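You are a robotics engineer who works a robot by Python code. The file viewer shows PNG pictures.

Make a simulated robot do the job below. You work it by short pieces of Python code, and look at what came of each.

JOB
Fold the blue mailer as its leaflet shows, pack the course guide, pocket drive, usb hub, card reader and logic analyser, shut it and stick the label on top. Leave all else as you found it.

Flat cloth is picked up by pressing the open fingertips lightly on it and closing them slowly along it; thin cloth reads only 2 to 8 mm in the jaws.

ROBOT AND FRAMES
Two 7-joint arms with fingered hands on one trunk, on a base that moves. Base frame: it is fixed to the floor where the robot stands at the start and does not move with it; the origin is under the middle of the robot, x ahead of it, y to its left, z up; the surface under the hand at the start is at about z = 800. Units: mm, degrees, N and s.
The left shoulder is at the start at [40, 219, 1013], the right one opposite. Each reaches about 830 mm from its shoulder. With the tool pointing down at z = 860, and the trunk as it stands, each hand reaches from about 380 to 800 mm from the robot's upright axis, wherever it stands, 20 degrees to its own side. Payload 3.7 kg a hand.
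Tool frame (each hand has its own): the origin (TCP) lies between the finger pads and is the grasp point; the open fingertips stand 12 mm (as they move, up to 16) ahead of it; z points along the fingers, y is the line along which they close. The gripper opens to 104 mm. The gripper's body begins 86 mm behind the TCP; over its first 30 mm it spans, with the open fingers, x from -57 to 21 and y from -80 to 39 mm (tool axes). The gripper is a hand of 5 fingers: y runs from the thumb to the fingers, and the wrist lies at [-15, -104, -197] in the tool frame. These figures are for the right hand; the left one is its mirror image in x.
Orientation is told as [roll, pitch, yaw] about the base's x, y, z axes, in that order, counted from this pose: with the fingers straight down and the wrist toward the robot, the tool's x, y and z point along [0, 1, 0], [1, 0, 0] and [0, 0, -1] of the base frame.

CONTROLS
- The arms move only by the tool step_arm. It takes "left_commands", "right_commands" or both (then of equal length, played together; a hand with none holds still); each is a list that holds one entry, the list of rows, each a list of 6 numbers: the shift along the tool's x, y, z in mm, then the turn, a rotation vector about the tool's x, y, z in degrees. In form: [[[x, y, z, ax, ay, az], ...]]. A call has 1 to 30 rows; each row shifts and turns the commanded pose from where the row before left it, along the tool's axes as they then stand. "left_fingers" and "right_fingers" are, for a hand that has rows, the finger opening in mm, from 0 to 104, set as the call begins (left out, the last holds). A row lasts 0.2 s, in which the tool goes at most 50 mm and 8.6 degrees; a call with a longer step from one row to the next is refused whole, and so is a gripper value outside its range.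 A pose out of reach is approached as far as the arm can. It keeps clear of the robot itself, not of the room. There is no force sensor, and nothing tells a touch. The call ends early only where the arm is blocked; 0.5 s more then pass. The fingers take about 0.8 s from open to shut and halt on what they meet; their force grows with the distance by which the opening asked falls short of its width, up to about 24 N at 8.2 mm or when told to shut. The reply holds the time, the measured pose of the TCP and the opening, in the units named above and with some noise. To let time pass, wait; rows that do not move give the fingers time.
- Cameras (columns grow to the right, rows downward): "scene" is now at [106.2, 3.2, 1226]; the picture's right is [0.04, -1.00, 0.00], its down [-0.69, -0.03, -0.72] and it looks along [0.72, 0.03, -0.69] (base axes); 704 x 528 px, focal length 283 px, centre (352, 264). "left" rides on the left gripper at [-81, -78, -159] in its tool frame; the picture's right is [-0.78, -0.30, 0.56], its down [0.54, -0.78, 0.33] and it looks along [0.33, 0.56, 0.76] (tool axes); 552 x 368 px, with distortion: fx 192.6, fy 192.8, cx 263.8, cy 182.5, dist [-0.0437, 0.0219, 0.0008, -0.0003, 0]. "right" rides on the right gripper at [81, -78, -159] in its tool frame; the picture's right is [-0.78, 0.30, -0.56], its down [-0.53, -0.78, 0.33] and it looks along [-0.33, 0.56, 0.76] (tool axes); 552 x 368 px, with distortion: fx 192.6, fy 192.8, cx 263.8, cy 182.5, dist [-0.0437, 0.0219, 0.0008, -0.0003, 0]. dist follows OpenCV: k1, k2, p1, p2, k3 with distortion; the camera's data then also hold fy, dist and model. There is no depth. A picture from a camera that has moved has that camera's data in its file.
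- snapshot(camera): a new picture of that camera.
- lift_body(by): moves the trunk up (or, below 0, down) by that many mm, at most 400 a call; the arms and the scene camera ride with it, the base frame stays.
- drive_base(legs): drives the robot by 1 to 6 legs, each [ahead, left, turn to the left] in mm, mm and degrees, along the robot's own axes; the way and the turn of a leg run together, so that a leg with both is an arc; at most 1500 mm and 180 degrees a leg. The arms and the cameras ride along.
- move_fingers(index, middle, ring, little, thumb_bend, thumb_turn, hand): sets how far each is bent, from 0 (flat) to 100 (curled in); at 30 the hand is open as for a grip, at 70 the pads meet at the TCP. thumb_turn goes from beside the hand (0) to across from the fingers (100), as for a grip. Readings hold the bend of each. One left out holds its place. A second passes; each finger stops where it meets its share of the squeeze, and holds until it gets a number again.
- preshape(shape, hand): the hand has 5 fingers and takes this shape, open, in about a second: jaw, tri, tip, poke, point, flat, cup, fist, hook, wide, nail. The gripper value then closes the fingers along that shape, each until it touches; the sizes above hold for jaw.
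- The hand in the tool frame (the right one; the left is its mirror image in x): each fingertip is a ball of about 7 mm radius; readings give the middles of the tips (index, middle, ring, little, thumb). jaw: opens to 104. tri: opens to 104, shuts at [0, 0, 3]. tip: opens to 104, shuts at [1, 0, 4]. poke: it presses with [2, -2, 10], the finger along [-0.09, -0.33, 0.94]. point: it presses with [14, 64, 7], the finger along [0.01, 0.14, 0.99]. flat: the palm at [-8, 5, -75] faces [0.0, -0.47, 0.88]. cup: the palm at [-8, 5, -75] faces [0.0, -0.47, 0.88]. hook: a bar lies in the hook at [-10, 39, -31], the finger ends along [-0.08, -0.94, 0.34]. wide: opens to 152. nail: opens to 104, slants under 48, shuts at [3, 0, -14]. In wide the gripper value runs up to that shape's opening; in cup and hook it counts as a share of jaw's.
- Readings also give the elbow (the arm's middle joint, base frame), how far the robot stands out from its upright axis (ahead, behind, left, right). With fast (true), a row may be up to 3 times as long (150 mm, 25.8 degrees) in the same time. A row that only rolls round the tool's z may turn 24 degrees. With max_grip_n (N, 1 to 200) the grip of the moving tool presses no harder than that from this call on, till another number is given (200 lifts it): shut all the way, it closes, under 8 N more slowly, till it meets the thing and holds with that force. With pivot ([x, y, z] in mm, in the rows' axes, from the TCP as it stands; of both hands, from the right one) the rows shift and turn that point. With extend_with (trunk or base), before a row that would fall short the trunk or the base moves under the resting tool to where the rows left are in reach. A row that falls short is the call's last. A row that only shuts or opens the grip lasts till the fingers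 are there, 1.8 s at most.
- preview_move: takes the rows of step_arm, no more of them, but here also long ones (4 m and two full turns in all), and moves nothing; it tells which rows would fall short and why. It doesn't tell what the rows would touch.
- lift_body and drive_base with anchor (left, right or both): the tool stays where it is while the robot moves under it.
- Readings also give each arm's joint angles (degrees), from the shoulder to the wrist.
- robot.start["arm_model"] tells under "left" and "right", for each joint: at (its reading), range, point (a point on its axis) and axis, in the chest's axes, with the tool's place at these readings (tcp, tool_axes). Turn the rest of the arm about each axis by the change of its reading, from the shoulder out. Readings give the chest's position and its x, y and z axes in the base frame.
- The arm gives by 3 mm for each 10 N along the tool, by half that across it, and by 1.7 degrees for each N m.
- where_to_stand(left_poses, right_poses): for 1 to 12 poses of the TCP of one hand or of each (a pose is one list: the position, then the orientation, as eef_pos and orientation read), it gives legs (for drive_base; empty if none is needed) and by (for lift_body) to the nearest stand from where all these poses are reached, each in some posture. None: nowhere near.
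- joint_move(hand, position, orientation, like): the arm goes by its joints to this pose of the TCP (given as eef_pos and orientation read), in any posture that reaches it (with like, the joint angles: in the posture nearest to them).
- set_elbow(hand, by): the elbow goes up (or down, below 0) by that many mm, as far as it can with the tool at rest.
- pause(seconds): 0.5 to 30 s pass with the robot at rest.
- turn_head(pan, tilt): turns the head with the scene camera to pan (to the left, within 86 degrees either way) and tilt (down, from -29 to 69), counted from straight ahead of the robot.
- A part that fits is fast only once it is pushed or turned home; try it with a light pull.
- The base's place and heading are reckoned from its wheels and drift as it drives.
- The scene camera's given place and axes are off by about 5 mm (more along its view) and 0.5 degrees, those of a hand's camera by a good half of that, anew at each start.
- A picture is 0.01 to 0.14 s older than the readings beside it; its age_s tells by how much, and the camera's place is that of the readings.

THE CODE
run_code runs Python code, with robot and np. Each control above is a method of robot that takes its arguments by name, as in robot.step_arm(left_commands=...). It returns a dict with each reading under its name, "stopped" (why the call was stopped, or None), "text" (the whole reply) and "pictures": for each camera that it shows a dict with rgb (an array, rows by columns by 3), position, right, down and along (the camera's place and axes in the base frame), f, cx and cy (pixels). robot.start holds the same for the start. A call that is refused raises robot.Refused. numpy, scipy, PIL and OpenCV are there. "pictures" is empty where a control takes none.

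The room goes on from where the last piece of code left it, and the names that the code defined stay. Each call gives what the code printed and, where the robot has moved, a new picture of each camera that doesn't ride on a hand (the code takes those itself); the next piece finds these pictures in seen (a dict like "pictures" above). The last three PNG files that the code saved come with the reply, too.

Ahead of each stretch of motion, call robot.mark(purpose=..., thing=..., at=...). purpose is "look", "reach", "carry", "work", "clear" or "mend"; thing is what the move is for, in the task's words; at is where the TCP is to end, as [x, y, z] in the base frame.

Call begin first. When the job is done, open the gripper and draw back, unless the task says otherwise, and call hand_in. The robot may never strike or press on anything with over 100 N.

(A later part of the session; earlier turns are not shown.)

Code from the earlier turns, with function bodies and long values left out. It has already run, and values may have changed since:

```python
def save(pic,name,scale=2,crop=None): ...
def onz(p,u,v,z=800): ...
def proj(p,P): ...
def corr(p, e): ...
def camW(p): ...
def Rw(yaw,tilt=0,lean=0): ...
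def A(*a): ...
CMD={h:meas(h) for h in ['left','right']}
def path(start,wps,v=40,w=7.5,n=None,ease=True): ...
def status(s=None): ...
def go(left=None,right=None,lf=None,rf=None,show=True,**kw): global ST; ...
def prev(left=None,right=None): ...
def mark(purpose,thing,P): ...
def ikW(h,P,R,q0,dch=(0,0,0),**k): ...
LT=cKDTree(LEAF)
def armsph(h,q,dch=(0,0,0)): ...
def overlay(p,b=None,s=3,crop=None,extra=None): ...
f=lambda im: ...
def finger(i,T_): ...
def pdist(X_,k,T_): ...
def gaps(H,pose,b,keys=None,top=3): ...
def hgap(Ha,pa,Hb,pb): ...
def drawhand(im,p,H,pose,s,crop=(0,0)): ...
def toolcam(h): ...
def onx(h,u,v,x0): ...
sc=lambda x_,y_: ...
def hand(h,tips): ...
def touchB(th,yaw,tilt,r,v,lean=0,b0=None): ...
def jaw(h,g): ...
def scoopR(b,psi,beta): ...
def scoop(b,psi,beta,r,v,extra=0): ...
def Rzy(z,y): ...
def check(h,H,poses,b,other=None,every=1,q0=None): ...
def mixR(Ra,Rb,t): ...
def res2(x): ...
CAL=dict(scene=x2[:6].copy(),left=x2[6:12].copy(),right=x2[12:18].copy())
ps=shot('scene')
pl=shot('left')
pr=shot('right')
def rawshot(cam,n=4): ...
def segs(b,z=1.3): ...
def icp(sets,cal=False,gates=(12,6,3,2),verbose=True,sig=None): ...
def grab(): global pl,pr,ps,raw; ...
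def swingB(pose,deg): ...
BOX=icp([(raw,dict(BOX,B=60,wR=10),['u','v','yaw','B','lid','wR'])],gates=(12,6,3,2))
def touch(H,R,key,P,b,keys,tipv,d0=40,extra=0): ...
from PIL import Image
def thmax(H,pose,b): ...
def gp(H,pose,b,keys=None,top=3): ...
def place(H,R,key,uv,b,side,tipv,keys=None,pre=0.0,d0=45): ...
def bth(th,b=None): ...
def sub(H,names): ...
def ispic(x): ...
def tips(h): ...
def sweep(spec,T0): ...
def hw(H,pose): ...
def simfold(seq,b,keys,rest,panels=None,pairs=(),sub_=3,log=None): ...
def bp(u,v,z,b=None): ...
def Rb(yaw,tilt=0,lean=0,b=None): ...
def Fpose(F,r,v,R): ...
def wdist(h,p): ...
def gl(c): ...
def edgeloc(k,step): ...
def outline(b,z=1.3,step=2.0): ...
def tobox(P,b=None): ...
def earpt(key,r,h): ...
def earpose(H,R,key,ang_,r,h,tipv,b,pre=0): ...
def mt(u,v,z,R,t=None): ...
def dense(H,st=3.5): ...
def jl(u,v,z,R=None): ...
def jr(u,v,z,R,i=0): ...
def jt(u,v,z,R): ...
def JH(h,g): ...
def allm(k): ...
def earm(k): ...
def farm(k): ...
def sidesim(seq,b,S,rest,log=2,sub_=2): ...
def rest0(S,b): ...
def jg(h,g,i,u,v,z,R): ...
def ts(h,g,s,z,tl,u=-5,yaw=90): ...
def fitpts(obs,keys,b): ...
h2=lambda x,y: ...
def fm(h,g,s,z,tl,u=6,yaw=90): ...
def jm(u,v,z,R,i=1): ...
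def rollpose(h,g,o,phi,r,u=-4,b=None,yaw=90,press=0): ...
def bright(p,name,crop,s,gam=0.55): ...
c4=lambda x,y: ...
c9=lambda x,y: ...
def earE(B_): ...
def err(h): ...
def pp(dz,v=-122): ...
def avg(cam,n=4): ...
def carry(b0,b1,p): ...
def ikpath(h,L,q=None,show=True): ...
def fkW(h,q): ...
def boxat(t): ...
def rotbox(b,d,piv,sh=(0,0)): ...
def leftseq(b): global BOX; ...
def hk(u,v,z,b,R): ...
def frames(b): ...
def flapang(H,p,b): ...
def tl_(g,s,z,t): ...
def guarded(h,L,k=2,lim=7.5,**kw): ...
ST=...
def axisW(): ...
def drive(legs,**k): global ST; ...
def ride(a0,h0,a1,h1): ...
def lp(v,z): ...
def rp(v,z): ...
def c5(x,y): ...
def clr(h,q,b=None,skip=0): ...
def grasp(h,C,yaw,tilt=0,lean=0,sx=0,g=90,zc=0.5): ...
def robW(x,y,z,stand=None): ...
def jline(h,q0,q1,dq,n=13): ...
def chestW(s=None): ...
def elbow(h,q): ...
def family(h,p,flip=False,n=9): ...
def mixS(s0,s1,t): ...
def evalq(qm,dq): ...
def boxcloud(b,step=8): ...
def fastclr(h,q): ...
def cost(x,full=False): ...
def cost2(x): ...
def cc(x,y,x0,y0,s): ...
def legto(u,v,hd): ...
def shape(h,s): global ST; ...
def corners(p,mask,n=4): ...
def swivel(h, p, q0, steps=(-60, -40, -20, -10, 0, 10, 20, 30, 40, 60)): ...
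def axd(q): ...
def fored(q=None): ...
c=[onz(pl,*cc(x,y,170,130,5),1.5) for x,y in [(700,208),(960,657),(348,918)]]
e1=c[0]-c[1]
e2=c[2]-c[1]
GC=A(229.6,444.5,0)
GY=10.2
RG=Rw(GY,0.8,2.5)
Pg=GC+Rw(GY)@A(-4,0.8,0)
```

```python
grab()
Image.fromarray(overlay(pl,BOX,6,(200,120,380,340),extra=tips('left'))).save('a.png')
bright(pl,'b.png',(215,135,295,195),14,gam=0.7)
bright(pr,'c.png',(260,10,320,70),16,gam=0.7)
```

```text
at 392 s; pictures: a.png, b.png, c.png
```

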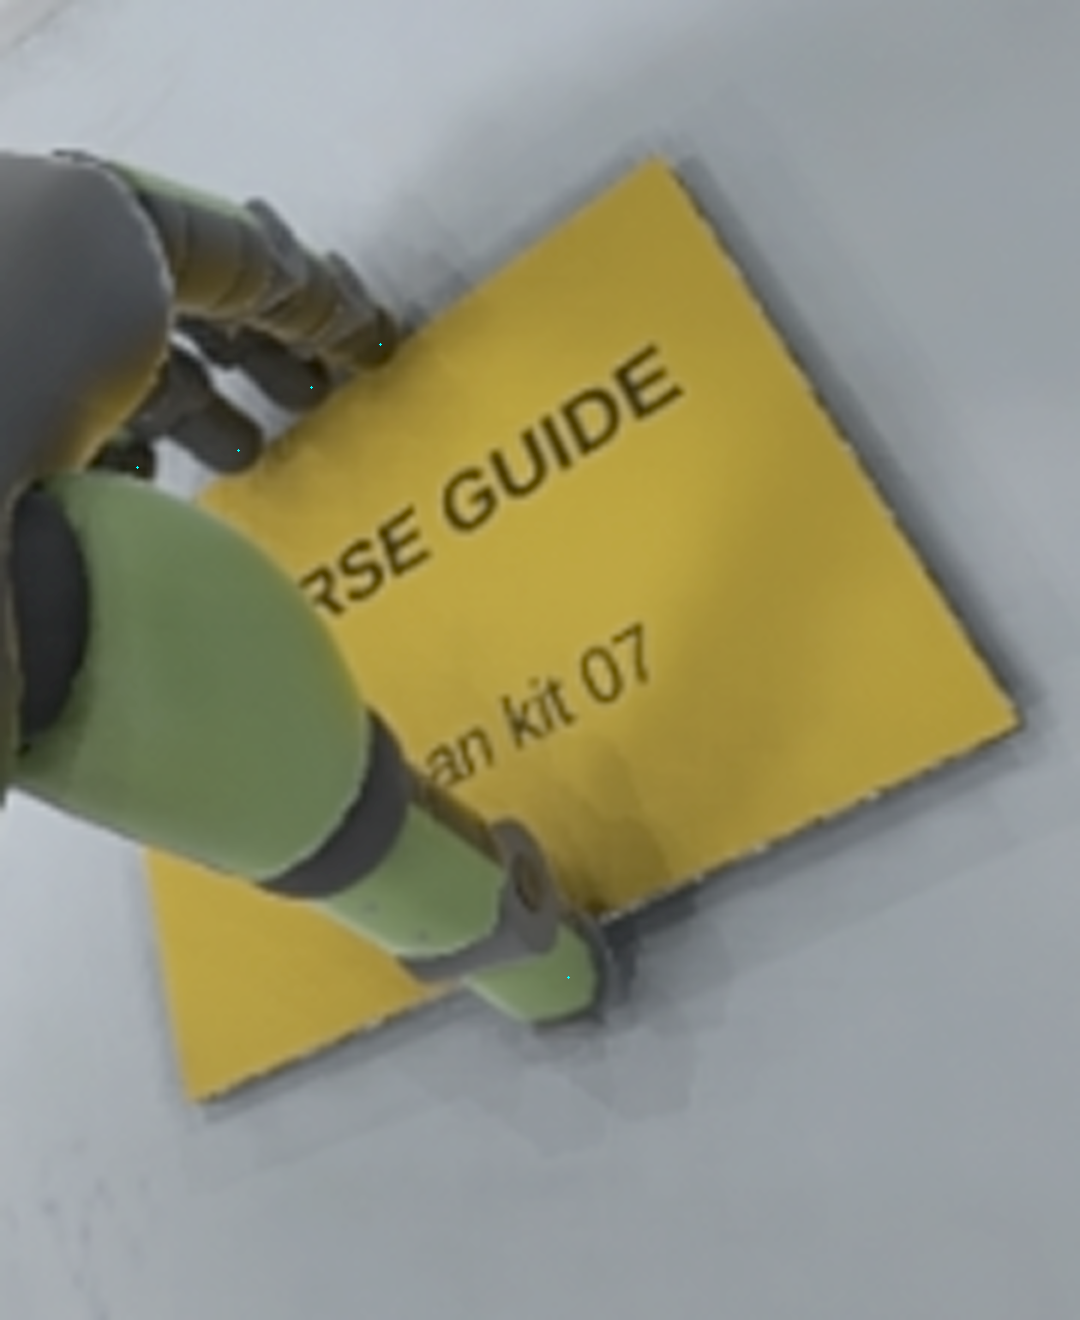

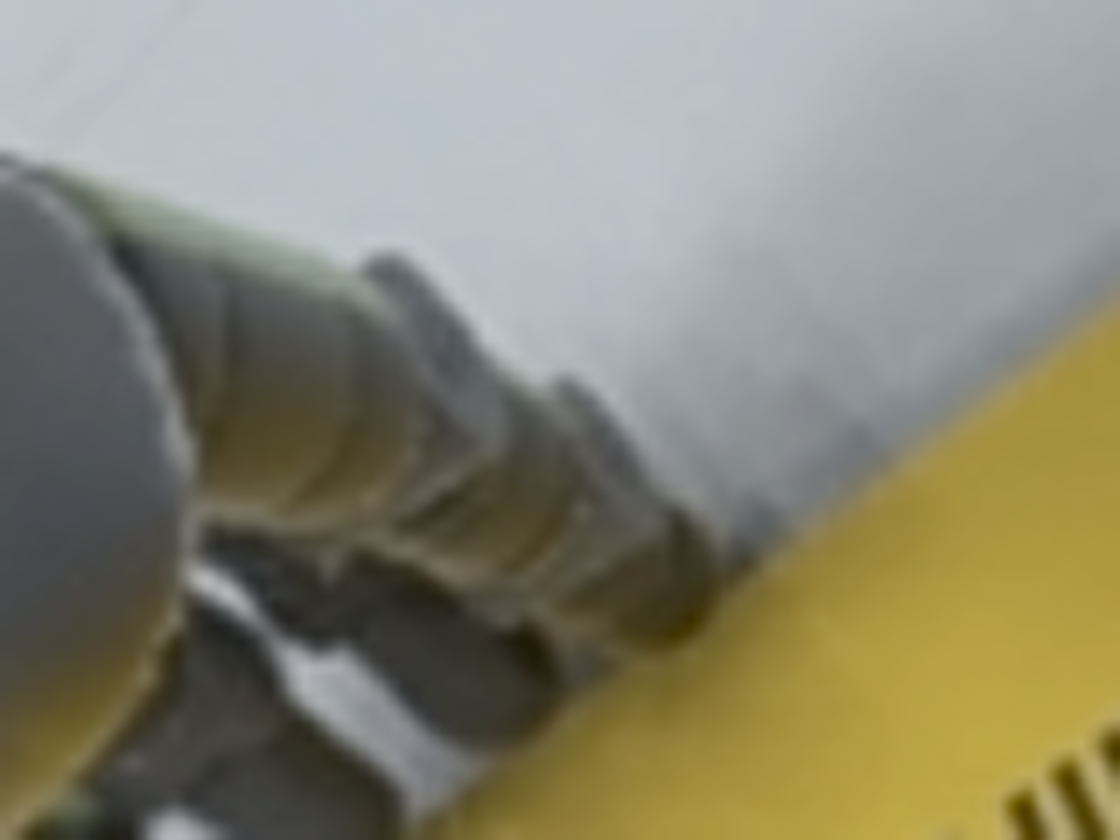

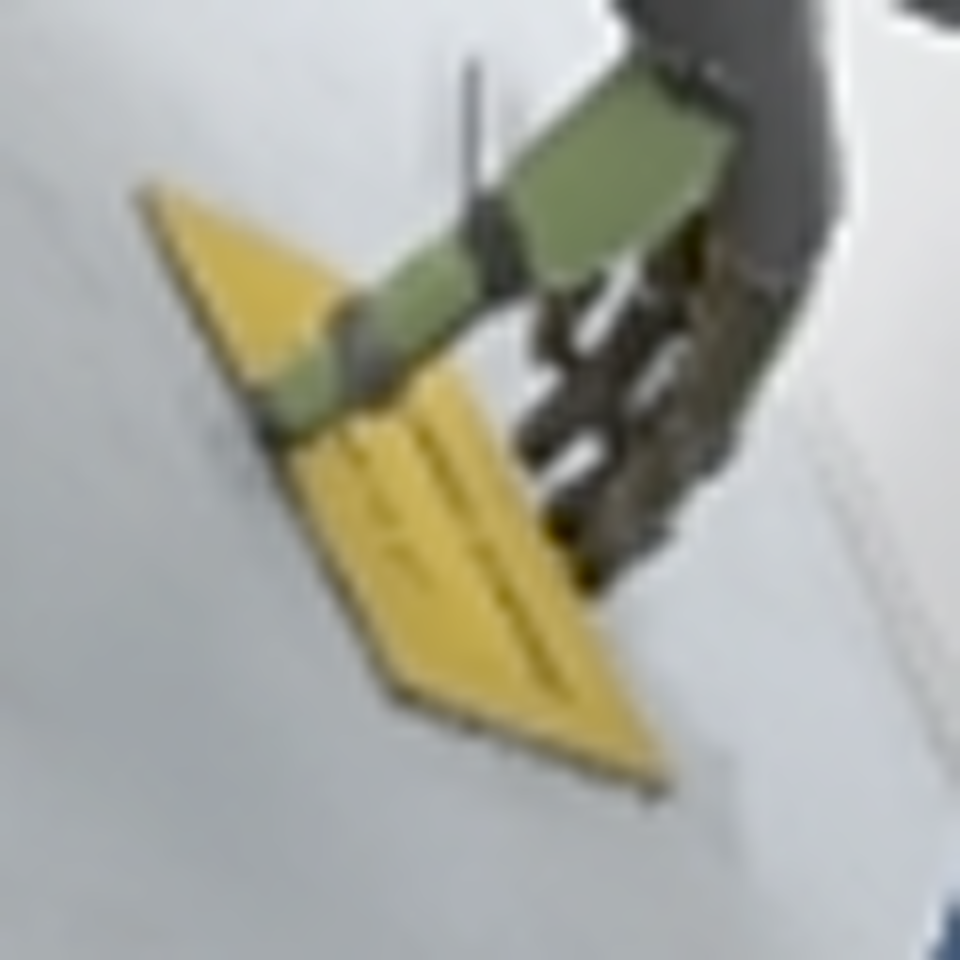

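```python
mark('carry','course guide',Pg+A(0,0,21))
go(left=[(Pg+A(0,0,z),RG) for z in (11,13,16,21)])
grab()
bright(pl,'a.png',(200,120,380,340),5,gam=0.8)
bright(pr,'c.png',(260,10,320,70),16,gam=0.7)
```

```text
left P [231.6 440.8  22.1] err [0.5 0.1 1.1] rot err [ 0.2 -0.3 -0.2] gap 93.6 wide elbow [ 33. 629. 413.] q [76.9, 90.7, -120.4, 109.1, 25.0, -56.0, 110.3]
    tips(tool) [[-6.3, 55.3, 4.2], [10.7, 53.8, 3.7], [28.3, 54.9, 0.1], [43.6, 53.0, -15.7], [0.3, -54.7, 3.2]]
    index [287.2 444.3  18.7] middle [282.7 460.8  19.9] thumb [177.7 431.8  17.9]
right P [-201.8 -206.5  145. ] err [ 1.  -0.7 -0.5] rot err [-0.1  0.1  0. ] gap 55.5 jaw elbow [-531. -203.  389.] q [79.5, 49.5, -89.7, 79.3, -57.0, 69.4, 101.9]
    tips(tool) [[6.3, 35.2, 3.7], [-11.3, 35.0, 3.8], [-26.8, 36.2, 0.2], [-42.0, 37.3, -12.4], [0.1, -35.7, 3.1]]
    index [-185.1 -174.8  142.4] middle [-171.4 -185.7  142.3] thumb [-223.7 -234.6  140.8]
t 393.5 stopped None chest [-385.7  292.7  425.5]
at 394 s; pictures: scene, a.png, c.png
```

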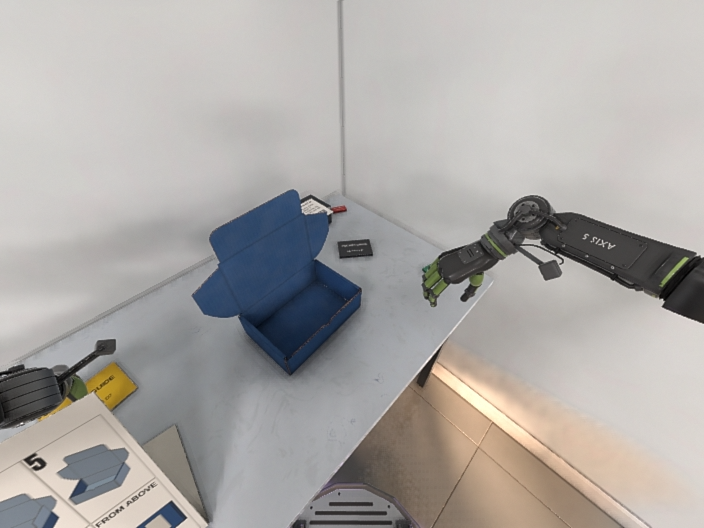

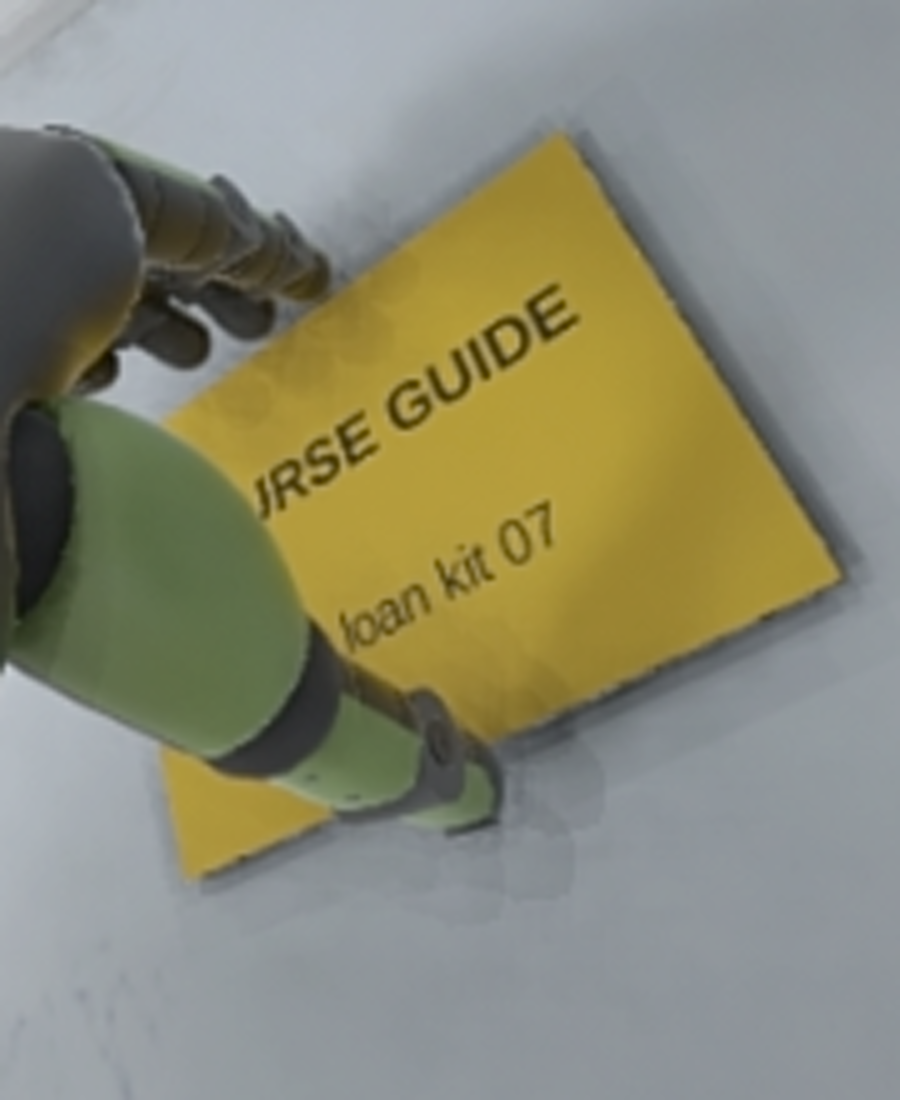

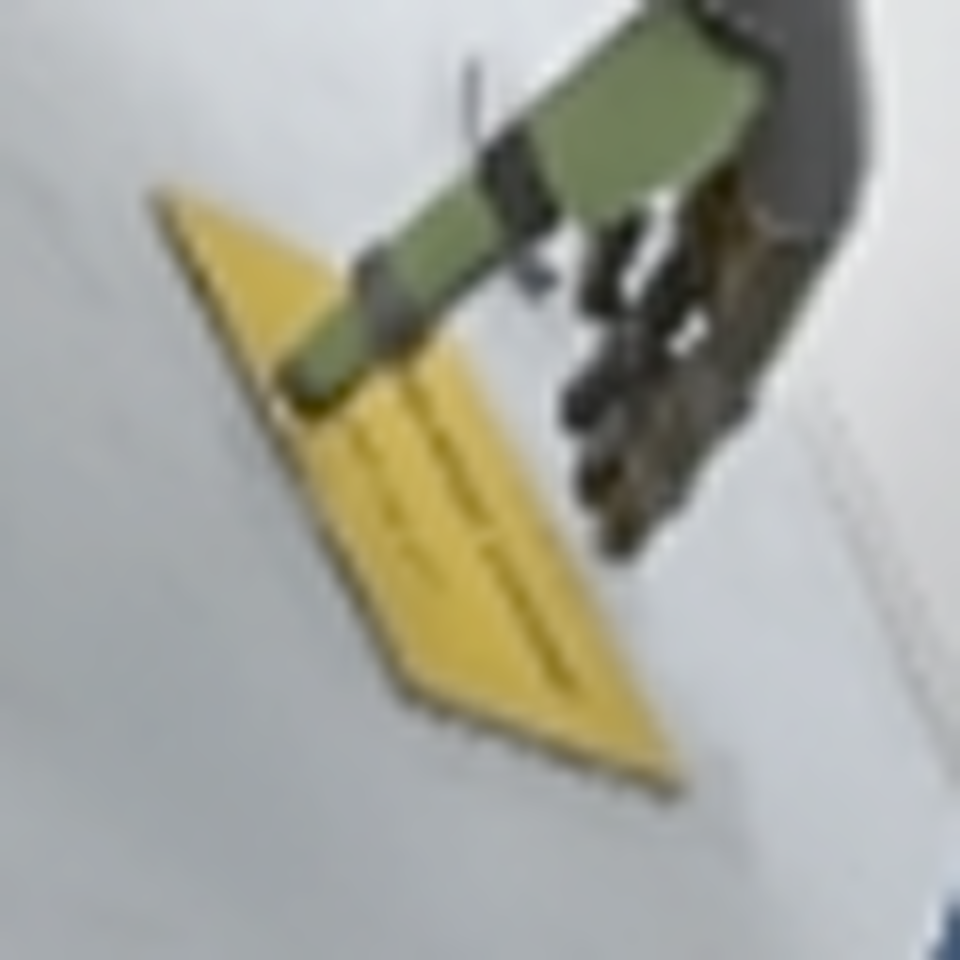

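```python
p2=dict(pl); p2['position']=pl['position']+A(0,-1.6,-12.2)
for z in (1.5,4):
    c=[onz(p2,*cc(x,y,200,120,6),z) for x,y in [(660,155),(1022,722),(197,1103)]]
    e1=c[0]-c[1]; e2=c[2]-c[1]; C=c[1]+(e1+e2)/2; y=e1/np.linalg.norm(e1)
    T2=np.array([[284.2,442.6,6],[282.1,459.3,7.1],[173.5,429.6,6.7]])
    print(z,np.round(C,1),np.linalg.norm(e1).round(1),np.linalg.norm(e2).round(1),'tip offsets',np.round(np.abs((T2-C)@y)-np.linalg.norm(e1)/2,1))
    c=[onz(pl,*cc(x,y,200,120,5),z) for x,y in [(565,130),(845,576),(190,880)]]
    e1=c[0]-c[1]; e2=c[2]-c[1]; print('  now',np.round(c[1]+(e1+e2)/2,1),np.linalg.norm(e1).round(1),np.linalg.norm(e2).round(1),np.degrees(np.arctan2(e1[1],e1[0])).round(1))
# thickness from the right camera (low, distant view)
a=avg('right',8); a=corr(dict(camW(a),cam='right'),CAL['right'])
bright(a,'a.png',(265,15,310,65),20,gam=0.9)
for z in (-2,0,2,4,6): print(z,np.round(proj(a,np.r_[c[1][:2],z]),2),np.round(proj(a,np.r_[c[0][:2],z]),2))
```

```text
1.5 [227.2 440.4   1.5] 103.0 143.9 tip offsets [4.9 5.9 3.3]
  now [233.9 443.9   1.5] 104.4 146.6 9.7
4 [226.3 438.8   4. ] 101.4 141.6 tip offsets [6.9 7.9 2.9]
  now [232.9 442.4   4. ] 102.9 144.5 9.7
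-2 [[285.86  54.31]] [[302.83  60.37]]
0 [[286.22  53.85]] [[303.19  59.96]]
2 [[286.58  53.38]] [[303.55  59.54]]
4 [[286.94  52.91]] [[303.91  59.13]]
6 [[287.3   52.44]] [[304.27  58.71]]
at 394 s; pictures: a.png
```

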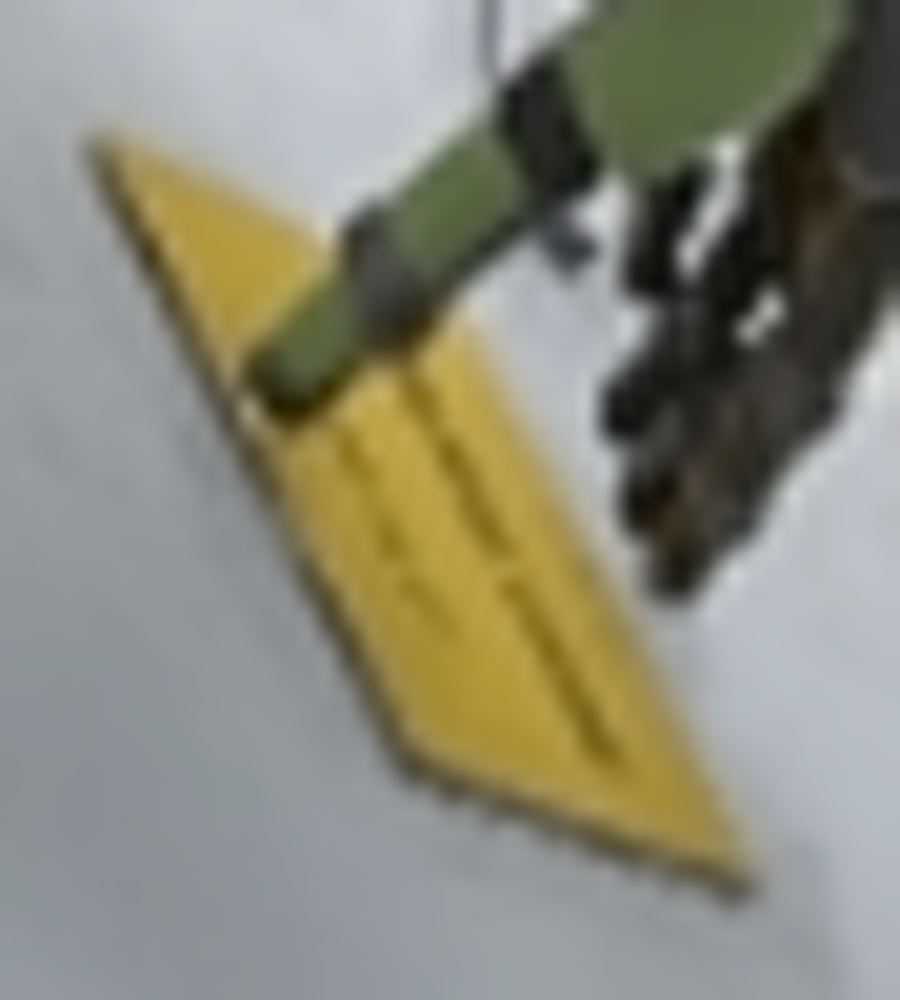

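```python
GC=A(233.9,443.9,0); GY=9.7; RG=Rw(GY,0.6,1.5); Pg=GC+Rw(GY)@A(-4,0.6,0)
mark('mend','course guide',Pg+A(0,0,10))
go(left=[(Pg+A(0,0,z),RG) for z in (21,17)],lf=111,max_grip_n=200,show=False)
print(ST['left_finger_gap'],ST['left_fingertips'])
go(left=[(Pg+A(0,0,z),RG) for z in (9,3)],show=False); print(np.round(tips('left'),1).tolist(),err('left'),fored())
go(left=[(Pg+A(0,0,3),RG)],lf=93)
grab(); bright(pl,'a.png',(200,120,380,340),5,gam=0.8)
```

```text
111.0 [[-6.4, 61.8, 1.4], [10.6, 62.3, 2.5], [28.6, 63.0, -0.7], [41.7, 57.3, -19.2], [-0.4, -62.9, 0.6]]
[[297.0, 444.8, 5.4], [295.6, 461.9, 5.4], [292.3, 479.4, 8.5], [284.2, 490.8, 27.2], [173.1, 430.0, 3.6]] [-0.16  0.72  2.6 ] 54
left P [236.1 441.3   8.2] err [0.9 1.2 5.2] rot err [ 0.1 -0.5 -0.1] gap 105.2 wide elbow [ 38. 623. 410.] q [74.9, 88.7, -121.3, 106.1, 22.8, -52.6, 113.7]
    tips(tool) [[-5.9, 57.1, 3.0], [11.9, 62.2, 1.7], [27.9, 56.0, 0.1], [42.4, 50.9, -15.7], [0.7, -61.3, 1.4]]
    index [293.4 445.    6.1] middle [295.4 463.4   8. ] thumb [175.5 431.8   5.6]
right P [-203.1 -205.8  144.2] err [-0.3  0.1 -1.3] rot err [-0.1  0.1  0. ] gap 55.5 jaw elbow [-532. -204.  388.] q [79.5, 49.4, -89.7, 79.1, -57.0, 69.5, 101.8]
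    tips(tool) [[6.3, 35.2, 3.7], [-11.3, 35.0, 3.8], [-26.8, 36.2, 0.2], [-42.0, 37.3, -12.4], [0.1, -35.7, 3.1]]
    index [-186.5 -174.   141.6] middle [-172.7 -185.   141.5] thumb [-225.1 -233.8  140. ]
t 395.9 stopped None chest [-388.5  291.3  426.2]
at 396 s; pictures: scene, a.png
```

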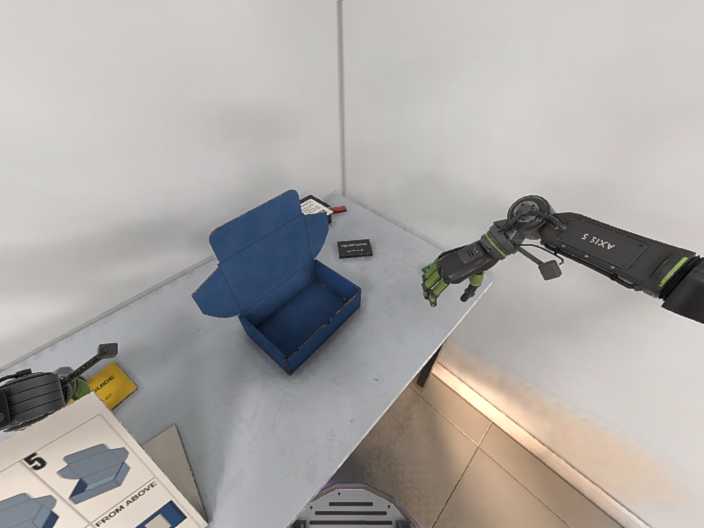

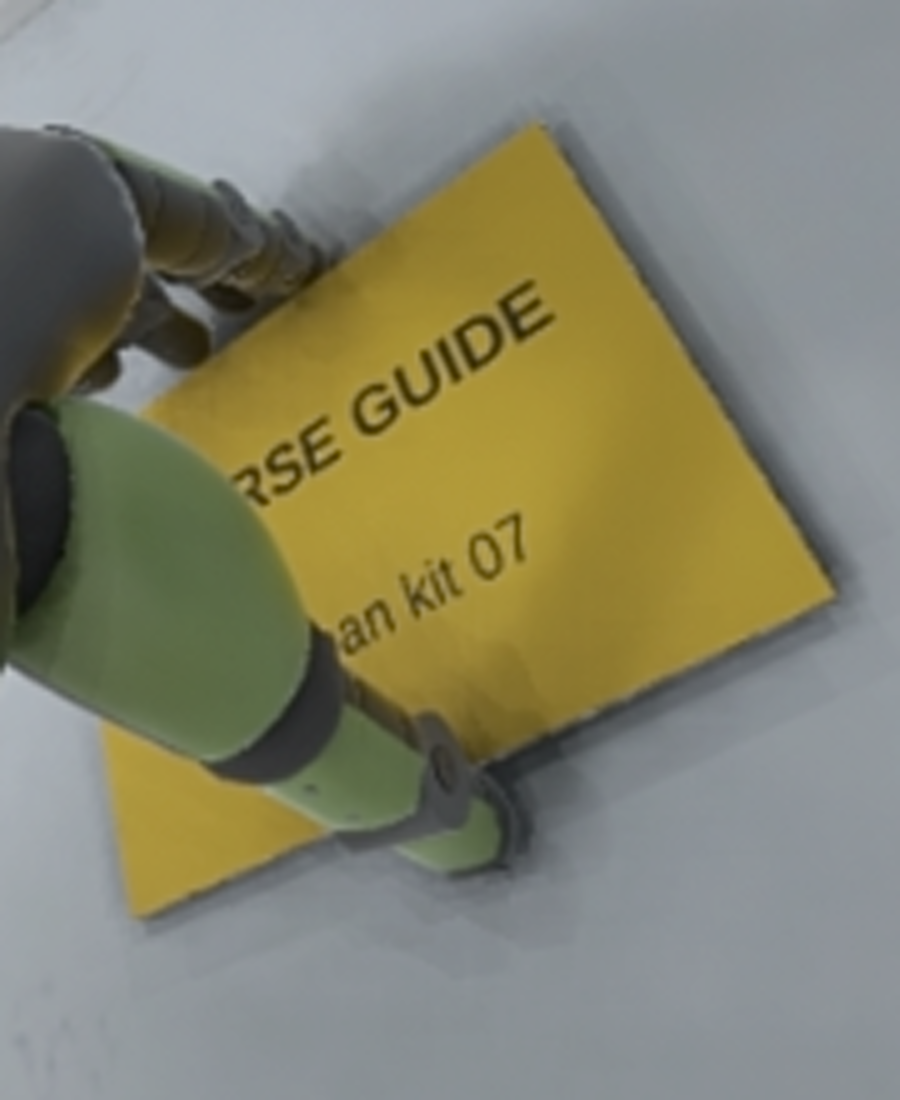

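```python
status()
grab()
bright(pl,'l.png',None,2,0.8) if False else save(pl,'l.png',2)
save(ps,'s.png',1.5)
print(tips('left'))
import inspect
```

```text
left P [236.1 441.3   8.2] err [0.9 1.2 5.2] rot err [ 0.1 -0.5 -0.1] gap 105.2 wide elbow [ 38. 623. 410.] q [74.9, 88.7, -121.3, 106.1, 22.8, -52.6, 113.7]
    tips(tool) [[-5.9, 57.1, 3.0], [11.9, 62.2, 1.7], [27.9, 56.0, 0.1], [42.4, 50.9, -15.7], [0.7, -61.3, 1.4]]
    index [293.4 445.    6.1] middle [295.4 463.4   8. ] thumb [175.5 431.8   5.6]
right P [-203.1 -205.8  144.2] err [-0.3  0.1 -1.3] rot err [-0.1  0.1  0. ] gap 55.5 jaw elbow [-532. -204.  388.] q [79.5, 49.4, -89.7, 79.1, -57.0, 69.5, 101.8]
    tips(tool) [[6.3, 35.2, 3.7], [-11.3, 35.0, 3.8], [-26.8, 36.2, 0.2], [-42.0, 37.3, -12.4], [0.1, -35.7, 3.1]]
    index [-186.5 -174.   141.6] middle [-172.7 -185.   141.5] thumb [-225.1 -233.8  140. ]
t 395.9 stopped None chest [-388.5  291.3  426.2]
[[293.4 445.    6.1]
 [295.4 463.4   8. ]
 [286.6 478.1   9.9]
 [279.  491.   26. ]
 [175.5 431.8   5.6]]
at 396 s; pictures: l.png, s.png
```

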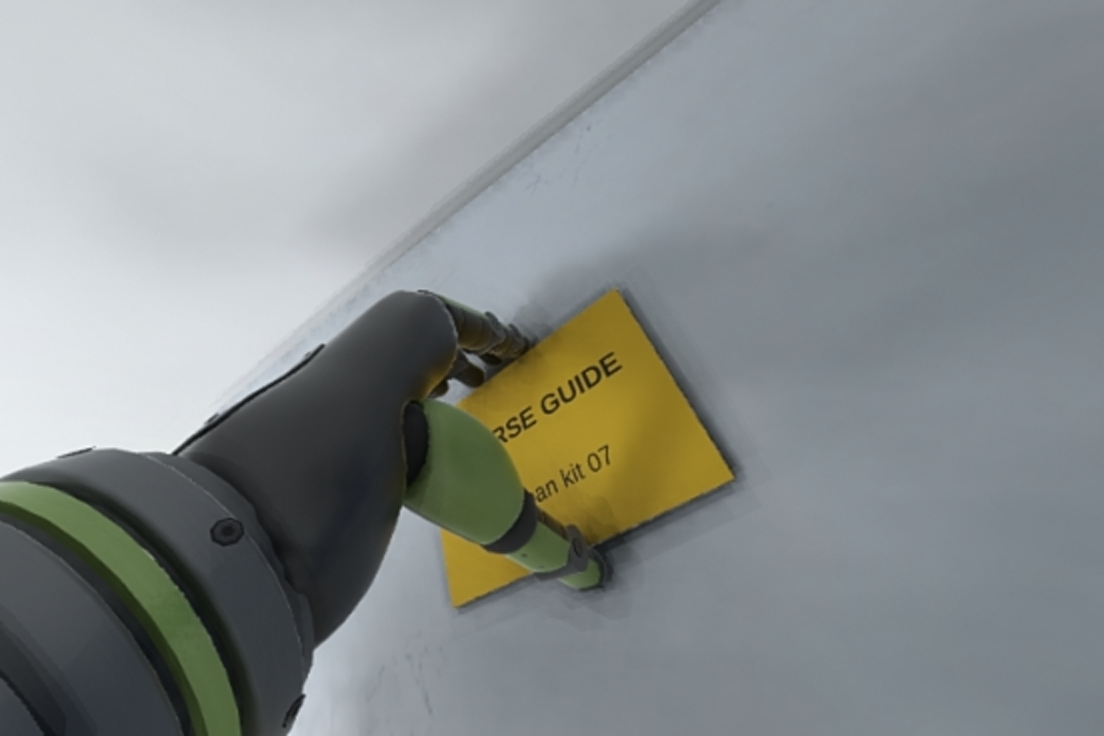

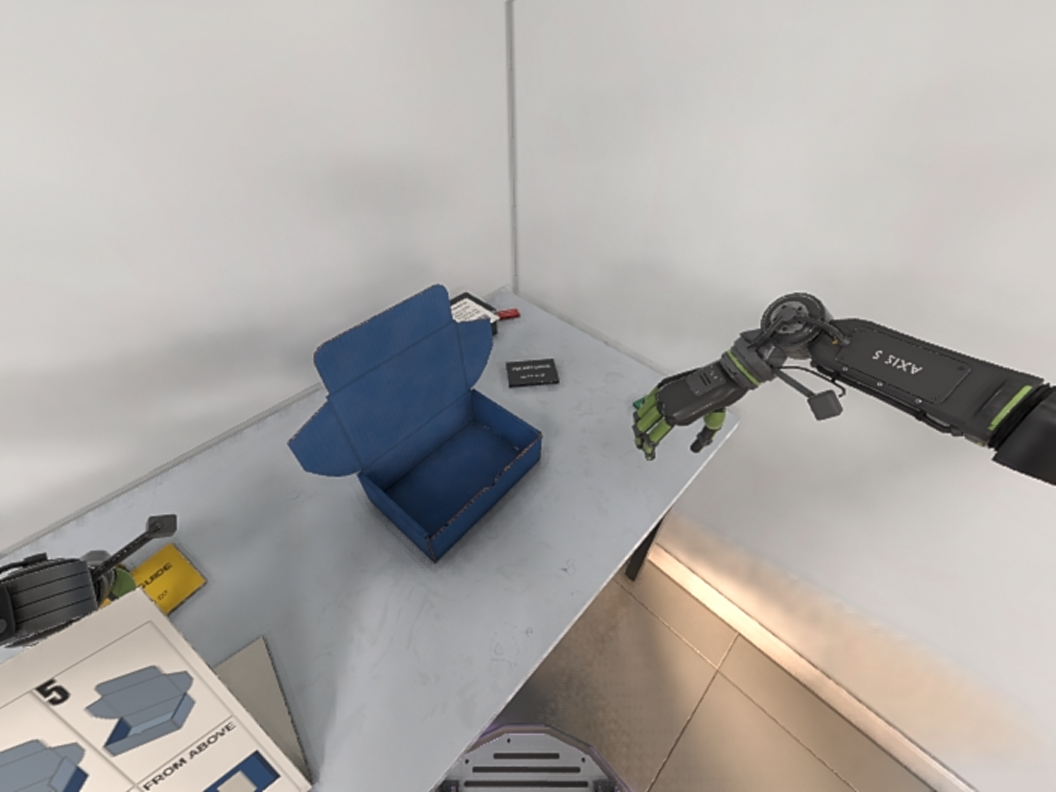

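```python
bright(pl,'l.png',(200,130,400,320),5,0.8)
print(ST['text'])
print(GC,GY,Pg,CMD['left'][0])
```

```text
time_s: 395.9
left_eef_pos: [534.9, 505.3, 809.2]
left_orientation: [1.5, -1.1, 16.4]
left_finger_gap: 105.2
left_shape: wide
left_bend: [31.0, 29.0, 34.0, 37.0, 30.0, 97.0]
left_fingertips: [[-5.9, 57.1, 3.0], [11.9, 62.2, 1.7], [27.9, 56.0, 0.1], [42.4, 50.9, -15.7], [0.7, -61.3, 1.4]]
left_joint angles: [74.9, 88.7, -121.3, 106.1, 22.8, -52.6, 113.7]
left_elbow: [316.5, 662.1, 1210.7]
right_eef_pos: [176.0, -189.5, 945.2]
right_orientation: [0.1, -1.8, 59.0]
right_finger_gap: 55.5
right_shape: jaw
right_bend: [49.0, 49.0, 48.0, 49.0, 49.0, 100.0]
right_fingertips: [[6.3, 35.2, 3.7], [-11.3, 35.0, 3.8], [-26.8, 36.2, 0.2], [-42.0, 37.3, -12.4], [0.1, -35.7, 3.1]]
right_joint angles: [79.5, 49.4, -89.7, 79.1, -57.0, 69.5, 101.8]
right_elbow: [-150.9, -226.5, 1188.9]
left joints allow a turn about the tool's z of: [40.0, -110.0]
trunk travel left (down, up): [-465.0, 6.0]
robot x, y, heading: [-70.6, 283.4, -39.1]
stands out: [568.0, 294.0, 628.0, 511.0]
chest position: [-67.3, 281.9, 1227.2]
chest axes: [[0.7744, -0.6327, -0.0012], [0.6327, 0.7744, 0.0001], [0.0008, -0.0008, 1.0]]
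head pan, tilt: [0.1, 44.9]
[233.9 443.9   0. ] 9.7 [235.17 440.06   0.  ] [235.17 440.06   3.  ]
at 396 s; pictures: l.png
```

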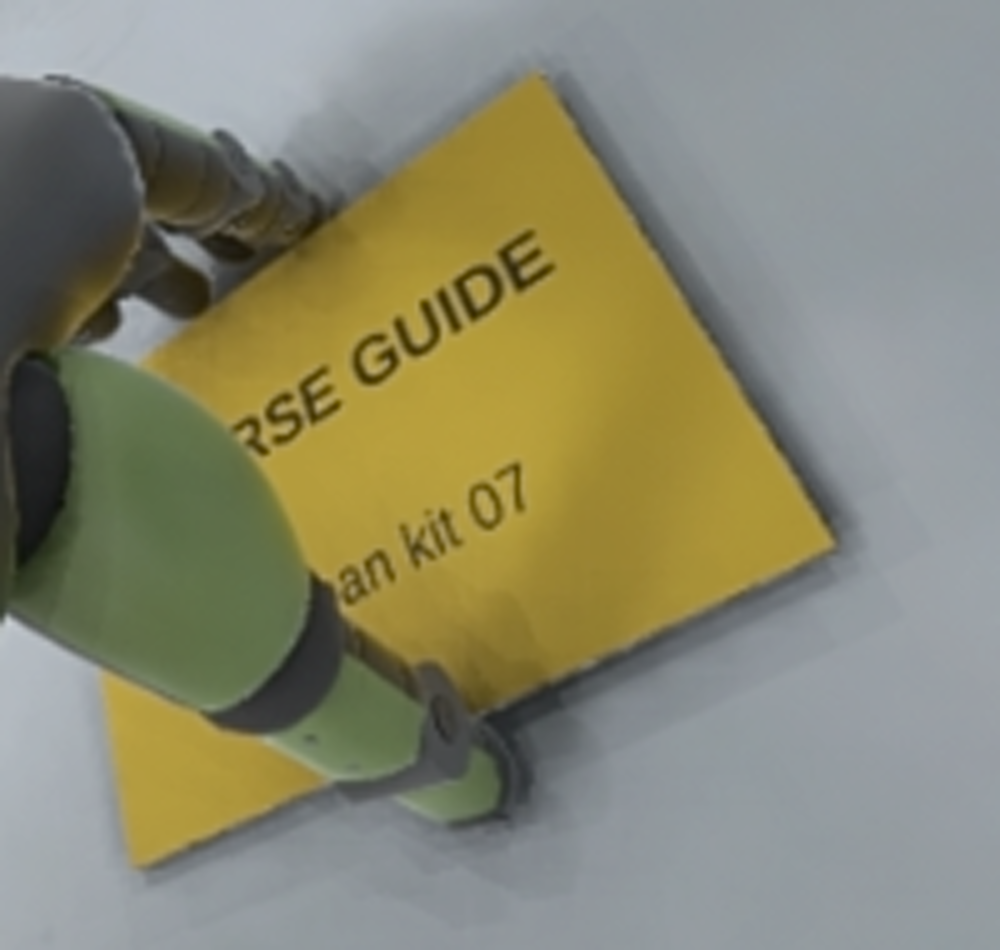

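```python
mark('carry','course guide',Pg+A(0,0,20))
go(left=[(Pg+A(0,0,z),RG) for z in (5,6.5,7.5)],lf=80,max_grip_n=7)
go(left=[(Pg+A(0,0,z),RG) for z in (9,11,14,17)])
grab(); bright(pl,'l.png',(200,130,400,320),5,0.8)
```

```text
left P [237.  439.8   9.3] err [ 1.8 -0.2  1.8] rot err [ 0.1 -0.4 -0. ] gap 94.9 wide elbow [ 35. 625. 410.] q [75.1, 89.1, -120.9, 106.5, 23.4, -52.7, 112.8]
    tips(tool) [[-6.2, 55.7, 3.3], [11.0, 57.7, 4.2], [28.6, 50.5, 0.7], [43.2, 49.5, -14.6], [1.4, -57.7, 2.0]]
    index [293.  443.2   6.8] middle [292.1 460.5   6.4] thumb [179.9 431.6   6.3]
right P [-202.8 -205.6  144.4] err [-0.   0.3 -1.1] rot err [-0.1  0.1  0. ] gap 55.5 jaw elbow [-534. -202.  384.] q [79.5, 49.5, -89.7, 79.2, -57.0, 69.4, 101.9]
    tips(tool) [[6.3, 35.2, 3.7], [-11.3, 35.0, 3.8], [-26.8, 36.2, 0.2], [-42.0, 37.3, -12.4], [0.1, -35.7, 3.1]]
    index [-186.1 -173.9  141.8] middle [-172.4 -184.8  141.7] thumb [-224.7 -233.6  140.2]
t 397.0 stopped None chest [-387.8  292.3  426.7]
left P [235.1 440.7  15.8] err [-0.1  0.6 -1.2] rot err [-0.  -0.  -0.2] gap 78.1 wide elbow [ 32. 629. 413.] q [75.7, 90.3, -120.1, 107.4, 24.6, -53.0, 110.8]
    tips(tool) [[-6.0, 45.5, 3.9], [11.1, 48.0, 4.1], [27.5, 47.2, 0.2], [41.7, 47.0, -14.0], [0.0, -46.9, 3.5]]
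    index [281.  442.3  12.2] middle [280.6 459.6  12.5] thumb [188.8 433.1  11.8]
right P [-201.3 -204.9  145.2] err [ 1.5  1.  -0.3] rot err [0.  0.1 0. ] gap 55.5 jaw elbow [-534. -202.  384.] q [79.5, 49.5, -89.7, 79.3, -57.0, 69.4, 101.9]
    tips(tool) [[6.3, 35.2, 3.7], [-11.3, 35.0, 3.8], [-26.8, 36.2, 0.2], [-42.0, 37.3, -12.4], [0.1, -35.7, 3.1]]
    index [-184.6 -173.1  142.6] middle [-170.9 -184.1  142.5] thumb [-223.2 -232.9  141. ]
t 399.0 stopped None chest [-387.1  292.2  426.3]
at 399 s; pictures: scene, l.png
```

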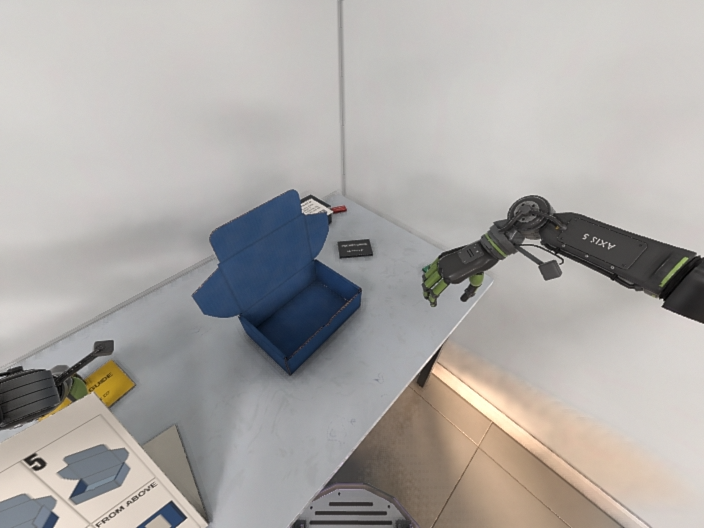

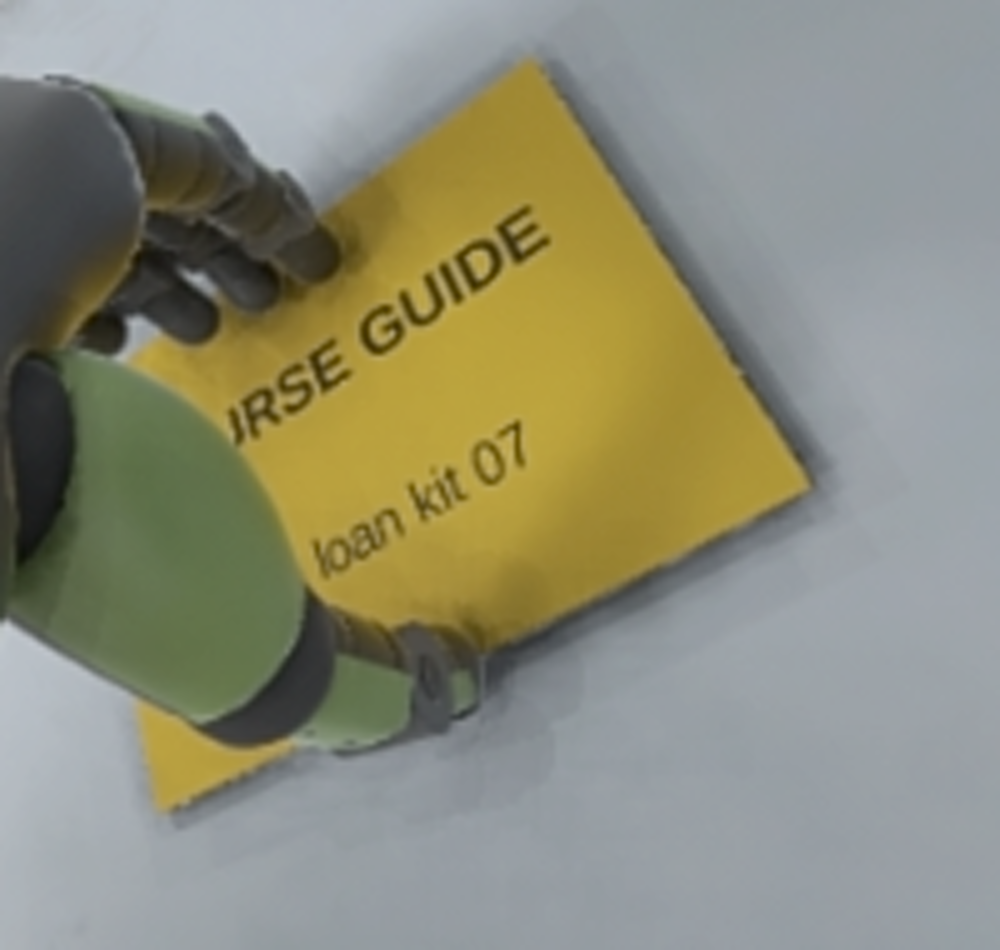

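```python
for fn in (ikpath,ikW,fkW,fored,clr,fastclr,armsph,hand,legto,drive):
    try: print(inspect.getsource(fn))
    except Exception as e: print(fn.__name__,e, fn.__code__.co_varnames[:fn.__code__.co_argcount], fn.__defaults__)
print(robot.start['arm_model']['left'])
print(LT.min(0),LT.max(0))
```

```text
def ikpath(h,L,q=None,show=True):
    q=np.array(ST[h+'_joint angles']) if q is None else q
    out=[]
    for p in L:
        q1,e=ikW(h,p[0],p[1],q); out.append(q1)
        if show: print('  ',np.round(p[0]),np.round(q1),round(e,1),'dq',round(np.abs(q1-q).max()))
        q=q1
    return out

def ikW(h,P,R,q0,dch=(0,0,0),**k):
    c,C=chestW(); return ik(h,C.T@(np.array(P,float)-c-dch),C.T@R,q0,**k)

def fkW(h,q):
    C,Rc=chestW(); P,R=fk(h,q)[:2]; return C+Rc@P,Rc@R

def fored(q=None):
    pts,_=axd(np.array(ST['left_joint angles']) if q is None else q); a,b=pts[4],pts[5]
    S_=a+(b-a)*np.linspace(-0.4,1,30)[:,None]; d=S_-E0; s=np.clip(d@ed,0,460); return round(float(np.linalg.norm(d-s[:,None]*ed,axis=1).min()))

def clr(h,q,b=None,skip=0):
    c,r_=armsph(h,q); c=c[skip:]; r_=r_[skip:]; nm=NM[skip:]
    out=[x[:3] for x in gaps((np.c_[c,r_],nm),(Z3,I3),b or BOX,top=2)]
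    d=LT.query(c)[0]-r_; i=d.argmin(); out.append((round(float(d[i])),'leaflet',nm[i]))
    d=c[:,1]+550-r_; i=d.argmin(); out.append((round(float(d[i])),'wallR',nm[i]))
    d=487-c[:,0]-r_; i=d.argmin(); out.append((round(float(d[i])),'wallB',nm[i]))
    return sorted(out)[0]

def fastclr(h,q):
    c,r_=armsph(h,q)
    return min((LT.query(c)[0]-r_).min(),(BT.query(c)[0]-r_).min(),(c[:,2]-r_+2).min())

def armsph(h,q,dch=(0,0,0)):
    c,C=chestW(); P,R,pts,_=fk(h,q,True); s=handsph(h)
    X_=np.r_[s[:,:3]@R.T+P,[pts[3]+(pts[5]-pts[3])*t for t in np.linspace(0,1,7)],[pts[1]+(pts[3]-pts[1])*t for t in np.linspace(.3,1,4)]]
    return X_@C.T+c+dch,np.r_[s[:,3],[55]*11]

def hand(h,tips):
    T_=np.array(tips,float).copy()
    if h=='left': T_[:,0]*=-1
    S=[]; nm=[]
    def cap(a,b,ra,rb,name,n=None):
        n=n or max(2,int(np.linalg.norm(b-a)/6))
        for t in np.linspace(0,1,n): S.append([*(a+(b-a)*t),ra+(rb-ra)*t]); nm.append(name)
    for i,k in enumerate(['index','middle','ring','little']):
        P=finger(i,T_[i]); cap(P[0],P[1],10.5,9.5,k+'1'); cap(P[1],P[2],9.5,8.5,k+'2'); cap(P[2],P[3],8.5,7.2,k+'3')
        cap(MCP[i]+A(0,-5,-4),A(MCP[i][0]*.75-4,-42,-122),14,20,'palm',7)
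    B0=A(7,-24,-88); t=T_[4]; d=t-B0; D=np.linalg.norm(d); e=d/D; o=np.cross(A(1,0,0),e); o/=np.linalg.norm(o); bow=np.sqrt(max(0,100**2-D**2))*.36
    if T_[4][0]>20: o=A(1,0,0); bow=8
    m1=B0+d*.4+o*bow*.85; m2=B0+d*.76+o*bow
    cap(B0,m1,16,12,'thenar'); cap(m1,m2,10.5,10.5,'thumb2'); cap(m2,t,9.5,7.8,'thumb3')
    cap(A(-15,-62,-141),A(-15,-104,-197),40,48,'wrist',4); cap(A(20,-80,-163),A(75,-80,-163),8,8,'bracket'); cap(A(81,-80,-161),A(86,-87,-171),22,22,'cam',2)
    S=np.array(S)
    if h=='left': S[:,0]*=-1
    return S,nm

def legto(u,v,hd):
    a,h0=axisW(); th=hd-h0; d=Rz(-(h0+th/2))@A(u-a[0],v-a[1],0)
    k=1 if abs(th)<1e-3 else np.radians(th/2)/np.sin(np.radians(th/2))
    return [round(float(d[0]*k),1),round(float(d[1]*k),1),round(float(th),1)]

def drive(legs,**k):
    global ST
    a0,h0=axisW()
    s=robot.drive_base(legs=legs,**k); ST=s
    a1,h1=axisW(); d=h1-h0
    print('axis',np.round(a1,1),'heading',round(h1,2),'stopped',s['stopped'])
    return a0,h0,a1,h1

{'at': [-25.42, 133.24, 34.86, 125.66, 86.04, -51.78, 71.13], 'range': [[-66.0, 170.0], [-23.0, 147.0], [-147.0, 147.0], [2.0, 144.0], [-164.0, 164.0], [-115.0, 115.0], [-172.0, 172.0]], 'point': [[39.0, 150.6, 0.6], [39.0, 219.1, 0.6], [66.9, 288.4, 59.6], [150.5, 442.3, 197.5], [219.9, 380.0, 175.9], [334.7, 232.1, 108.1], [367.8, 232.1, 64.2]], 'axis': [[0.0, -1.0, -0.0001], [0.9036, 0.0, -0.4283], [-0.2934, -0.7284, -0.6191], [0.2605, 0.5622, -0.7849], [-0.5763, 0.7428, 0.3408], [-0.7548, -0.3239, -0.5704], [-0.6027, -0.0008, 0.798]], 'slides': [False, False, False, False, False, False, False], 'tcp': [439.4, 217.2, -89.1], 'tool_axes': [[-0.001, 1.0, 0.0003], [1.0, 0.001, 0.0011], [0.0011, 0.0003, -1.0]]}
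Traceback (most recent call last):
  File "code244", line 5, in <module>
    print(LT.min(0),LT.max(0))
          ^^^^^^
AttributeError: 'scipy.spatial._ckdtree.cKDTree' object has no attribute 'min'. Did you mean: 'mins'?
at 399 s; pictures: none, as the robot has not moved
```

```python
HC=A(338,630,0); HY=-24
Ph,Rh=grasp('left',HC,HY,0,0,-6,56)
print(Ph)
L=path(CMD['left'],[(A(262,490,48),Rw(0,0,0)),(Ph+A(-8,-8,48),Rh)],v=35)
Q=ikpath('left',L)
for q in Q: print(fored(q),clr('left',q),np.round(elbow('left',q)))
q,e=ikW('left',Ph,Rh,Q[-1]); print(q,e,fored(q),clr('left',q))
prev(left=L+[(Ph,Rh)])
```

```text
[335.78 624.42  10.08]
   [242. 453.  28.] [  77.   94. -119.  107.   26.  -49.  105.] 0.0 dq 6
   [257. 480.  45.] [  77.  100. -117.  105.   31.  -41.   91.] 0.2 dq 13
   [272. 508.  51.] [  75.  103. -114.   99.   38.  -30.   78.] 0.2 dq 13
   [287. 538.  54.] [  69.  103. -110.   92.   52.  -20.   59.] 0.1 dq 18
   [303. 568.  57.] [  54.  102. -100.   83.   92.  -10.   18.] 0.2 dq 42
   [319. 600.  58.] [  78.  102. -119.   71.  132.  -18.  -33.] 0.1 dq 51
   [328. 616.  58.] [  88.  101. -127.   64.  142.  -24.  -47.] 0.1 dq 14
59 (5, 'leaflet', 'fore4') [ 23. 641. 418.]
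64 (11, 'leaflet', 'fore4') [ -1. 662. 425.]
69 (17, 'leaflet', 'fore4') [-12. 671. 431.]
77 (27, 'leaflet', 'fore4') [-14. 672. 439.]
90 (41, 'leaflet', 'fore4') [ -4. 664. 452.]
85 (34, 'leaflet', 'fore3') [-10. 670. 427.]
84 (33, 'leaflet', 'fore3') [ -8. 667. 415.]
[  93.72   94.95 -144.     60.25  161.    -17.77  -59.45] 16.254924203796 78 (8.3, 'table', 'index')
every row is in reach
left fingertips at the last pose, as now bent (base frame): [[655.0, 680.0, 808.0], [661.0, 696.0, 808.0], [665.0, 711.0, 812.0], [670.0, 726.0, 826.0], [567.0, 713.0, 808.0]]
at 399 s; pictures: scene
```

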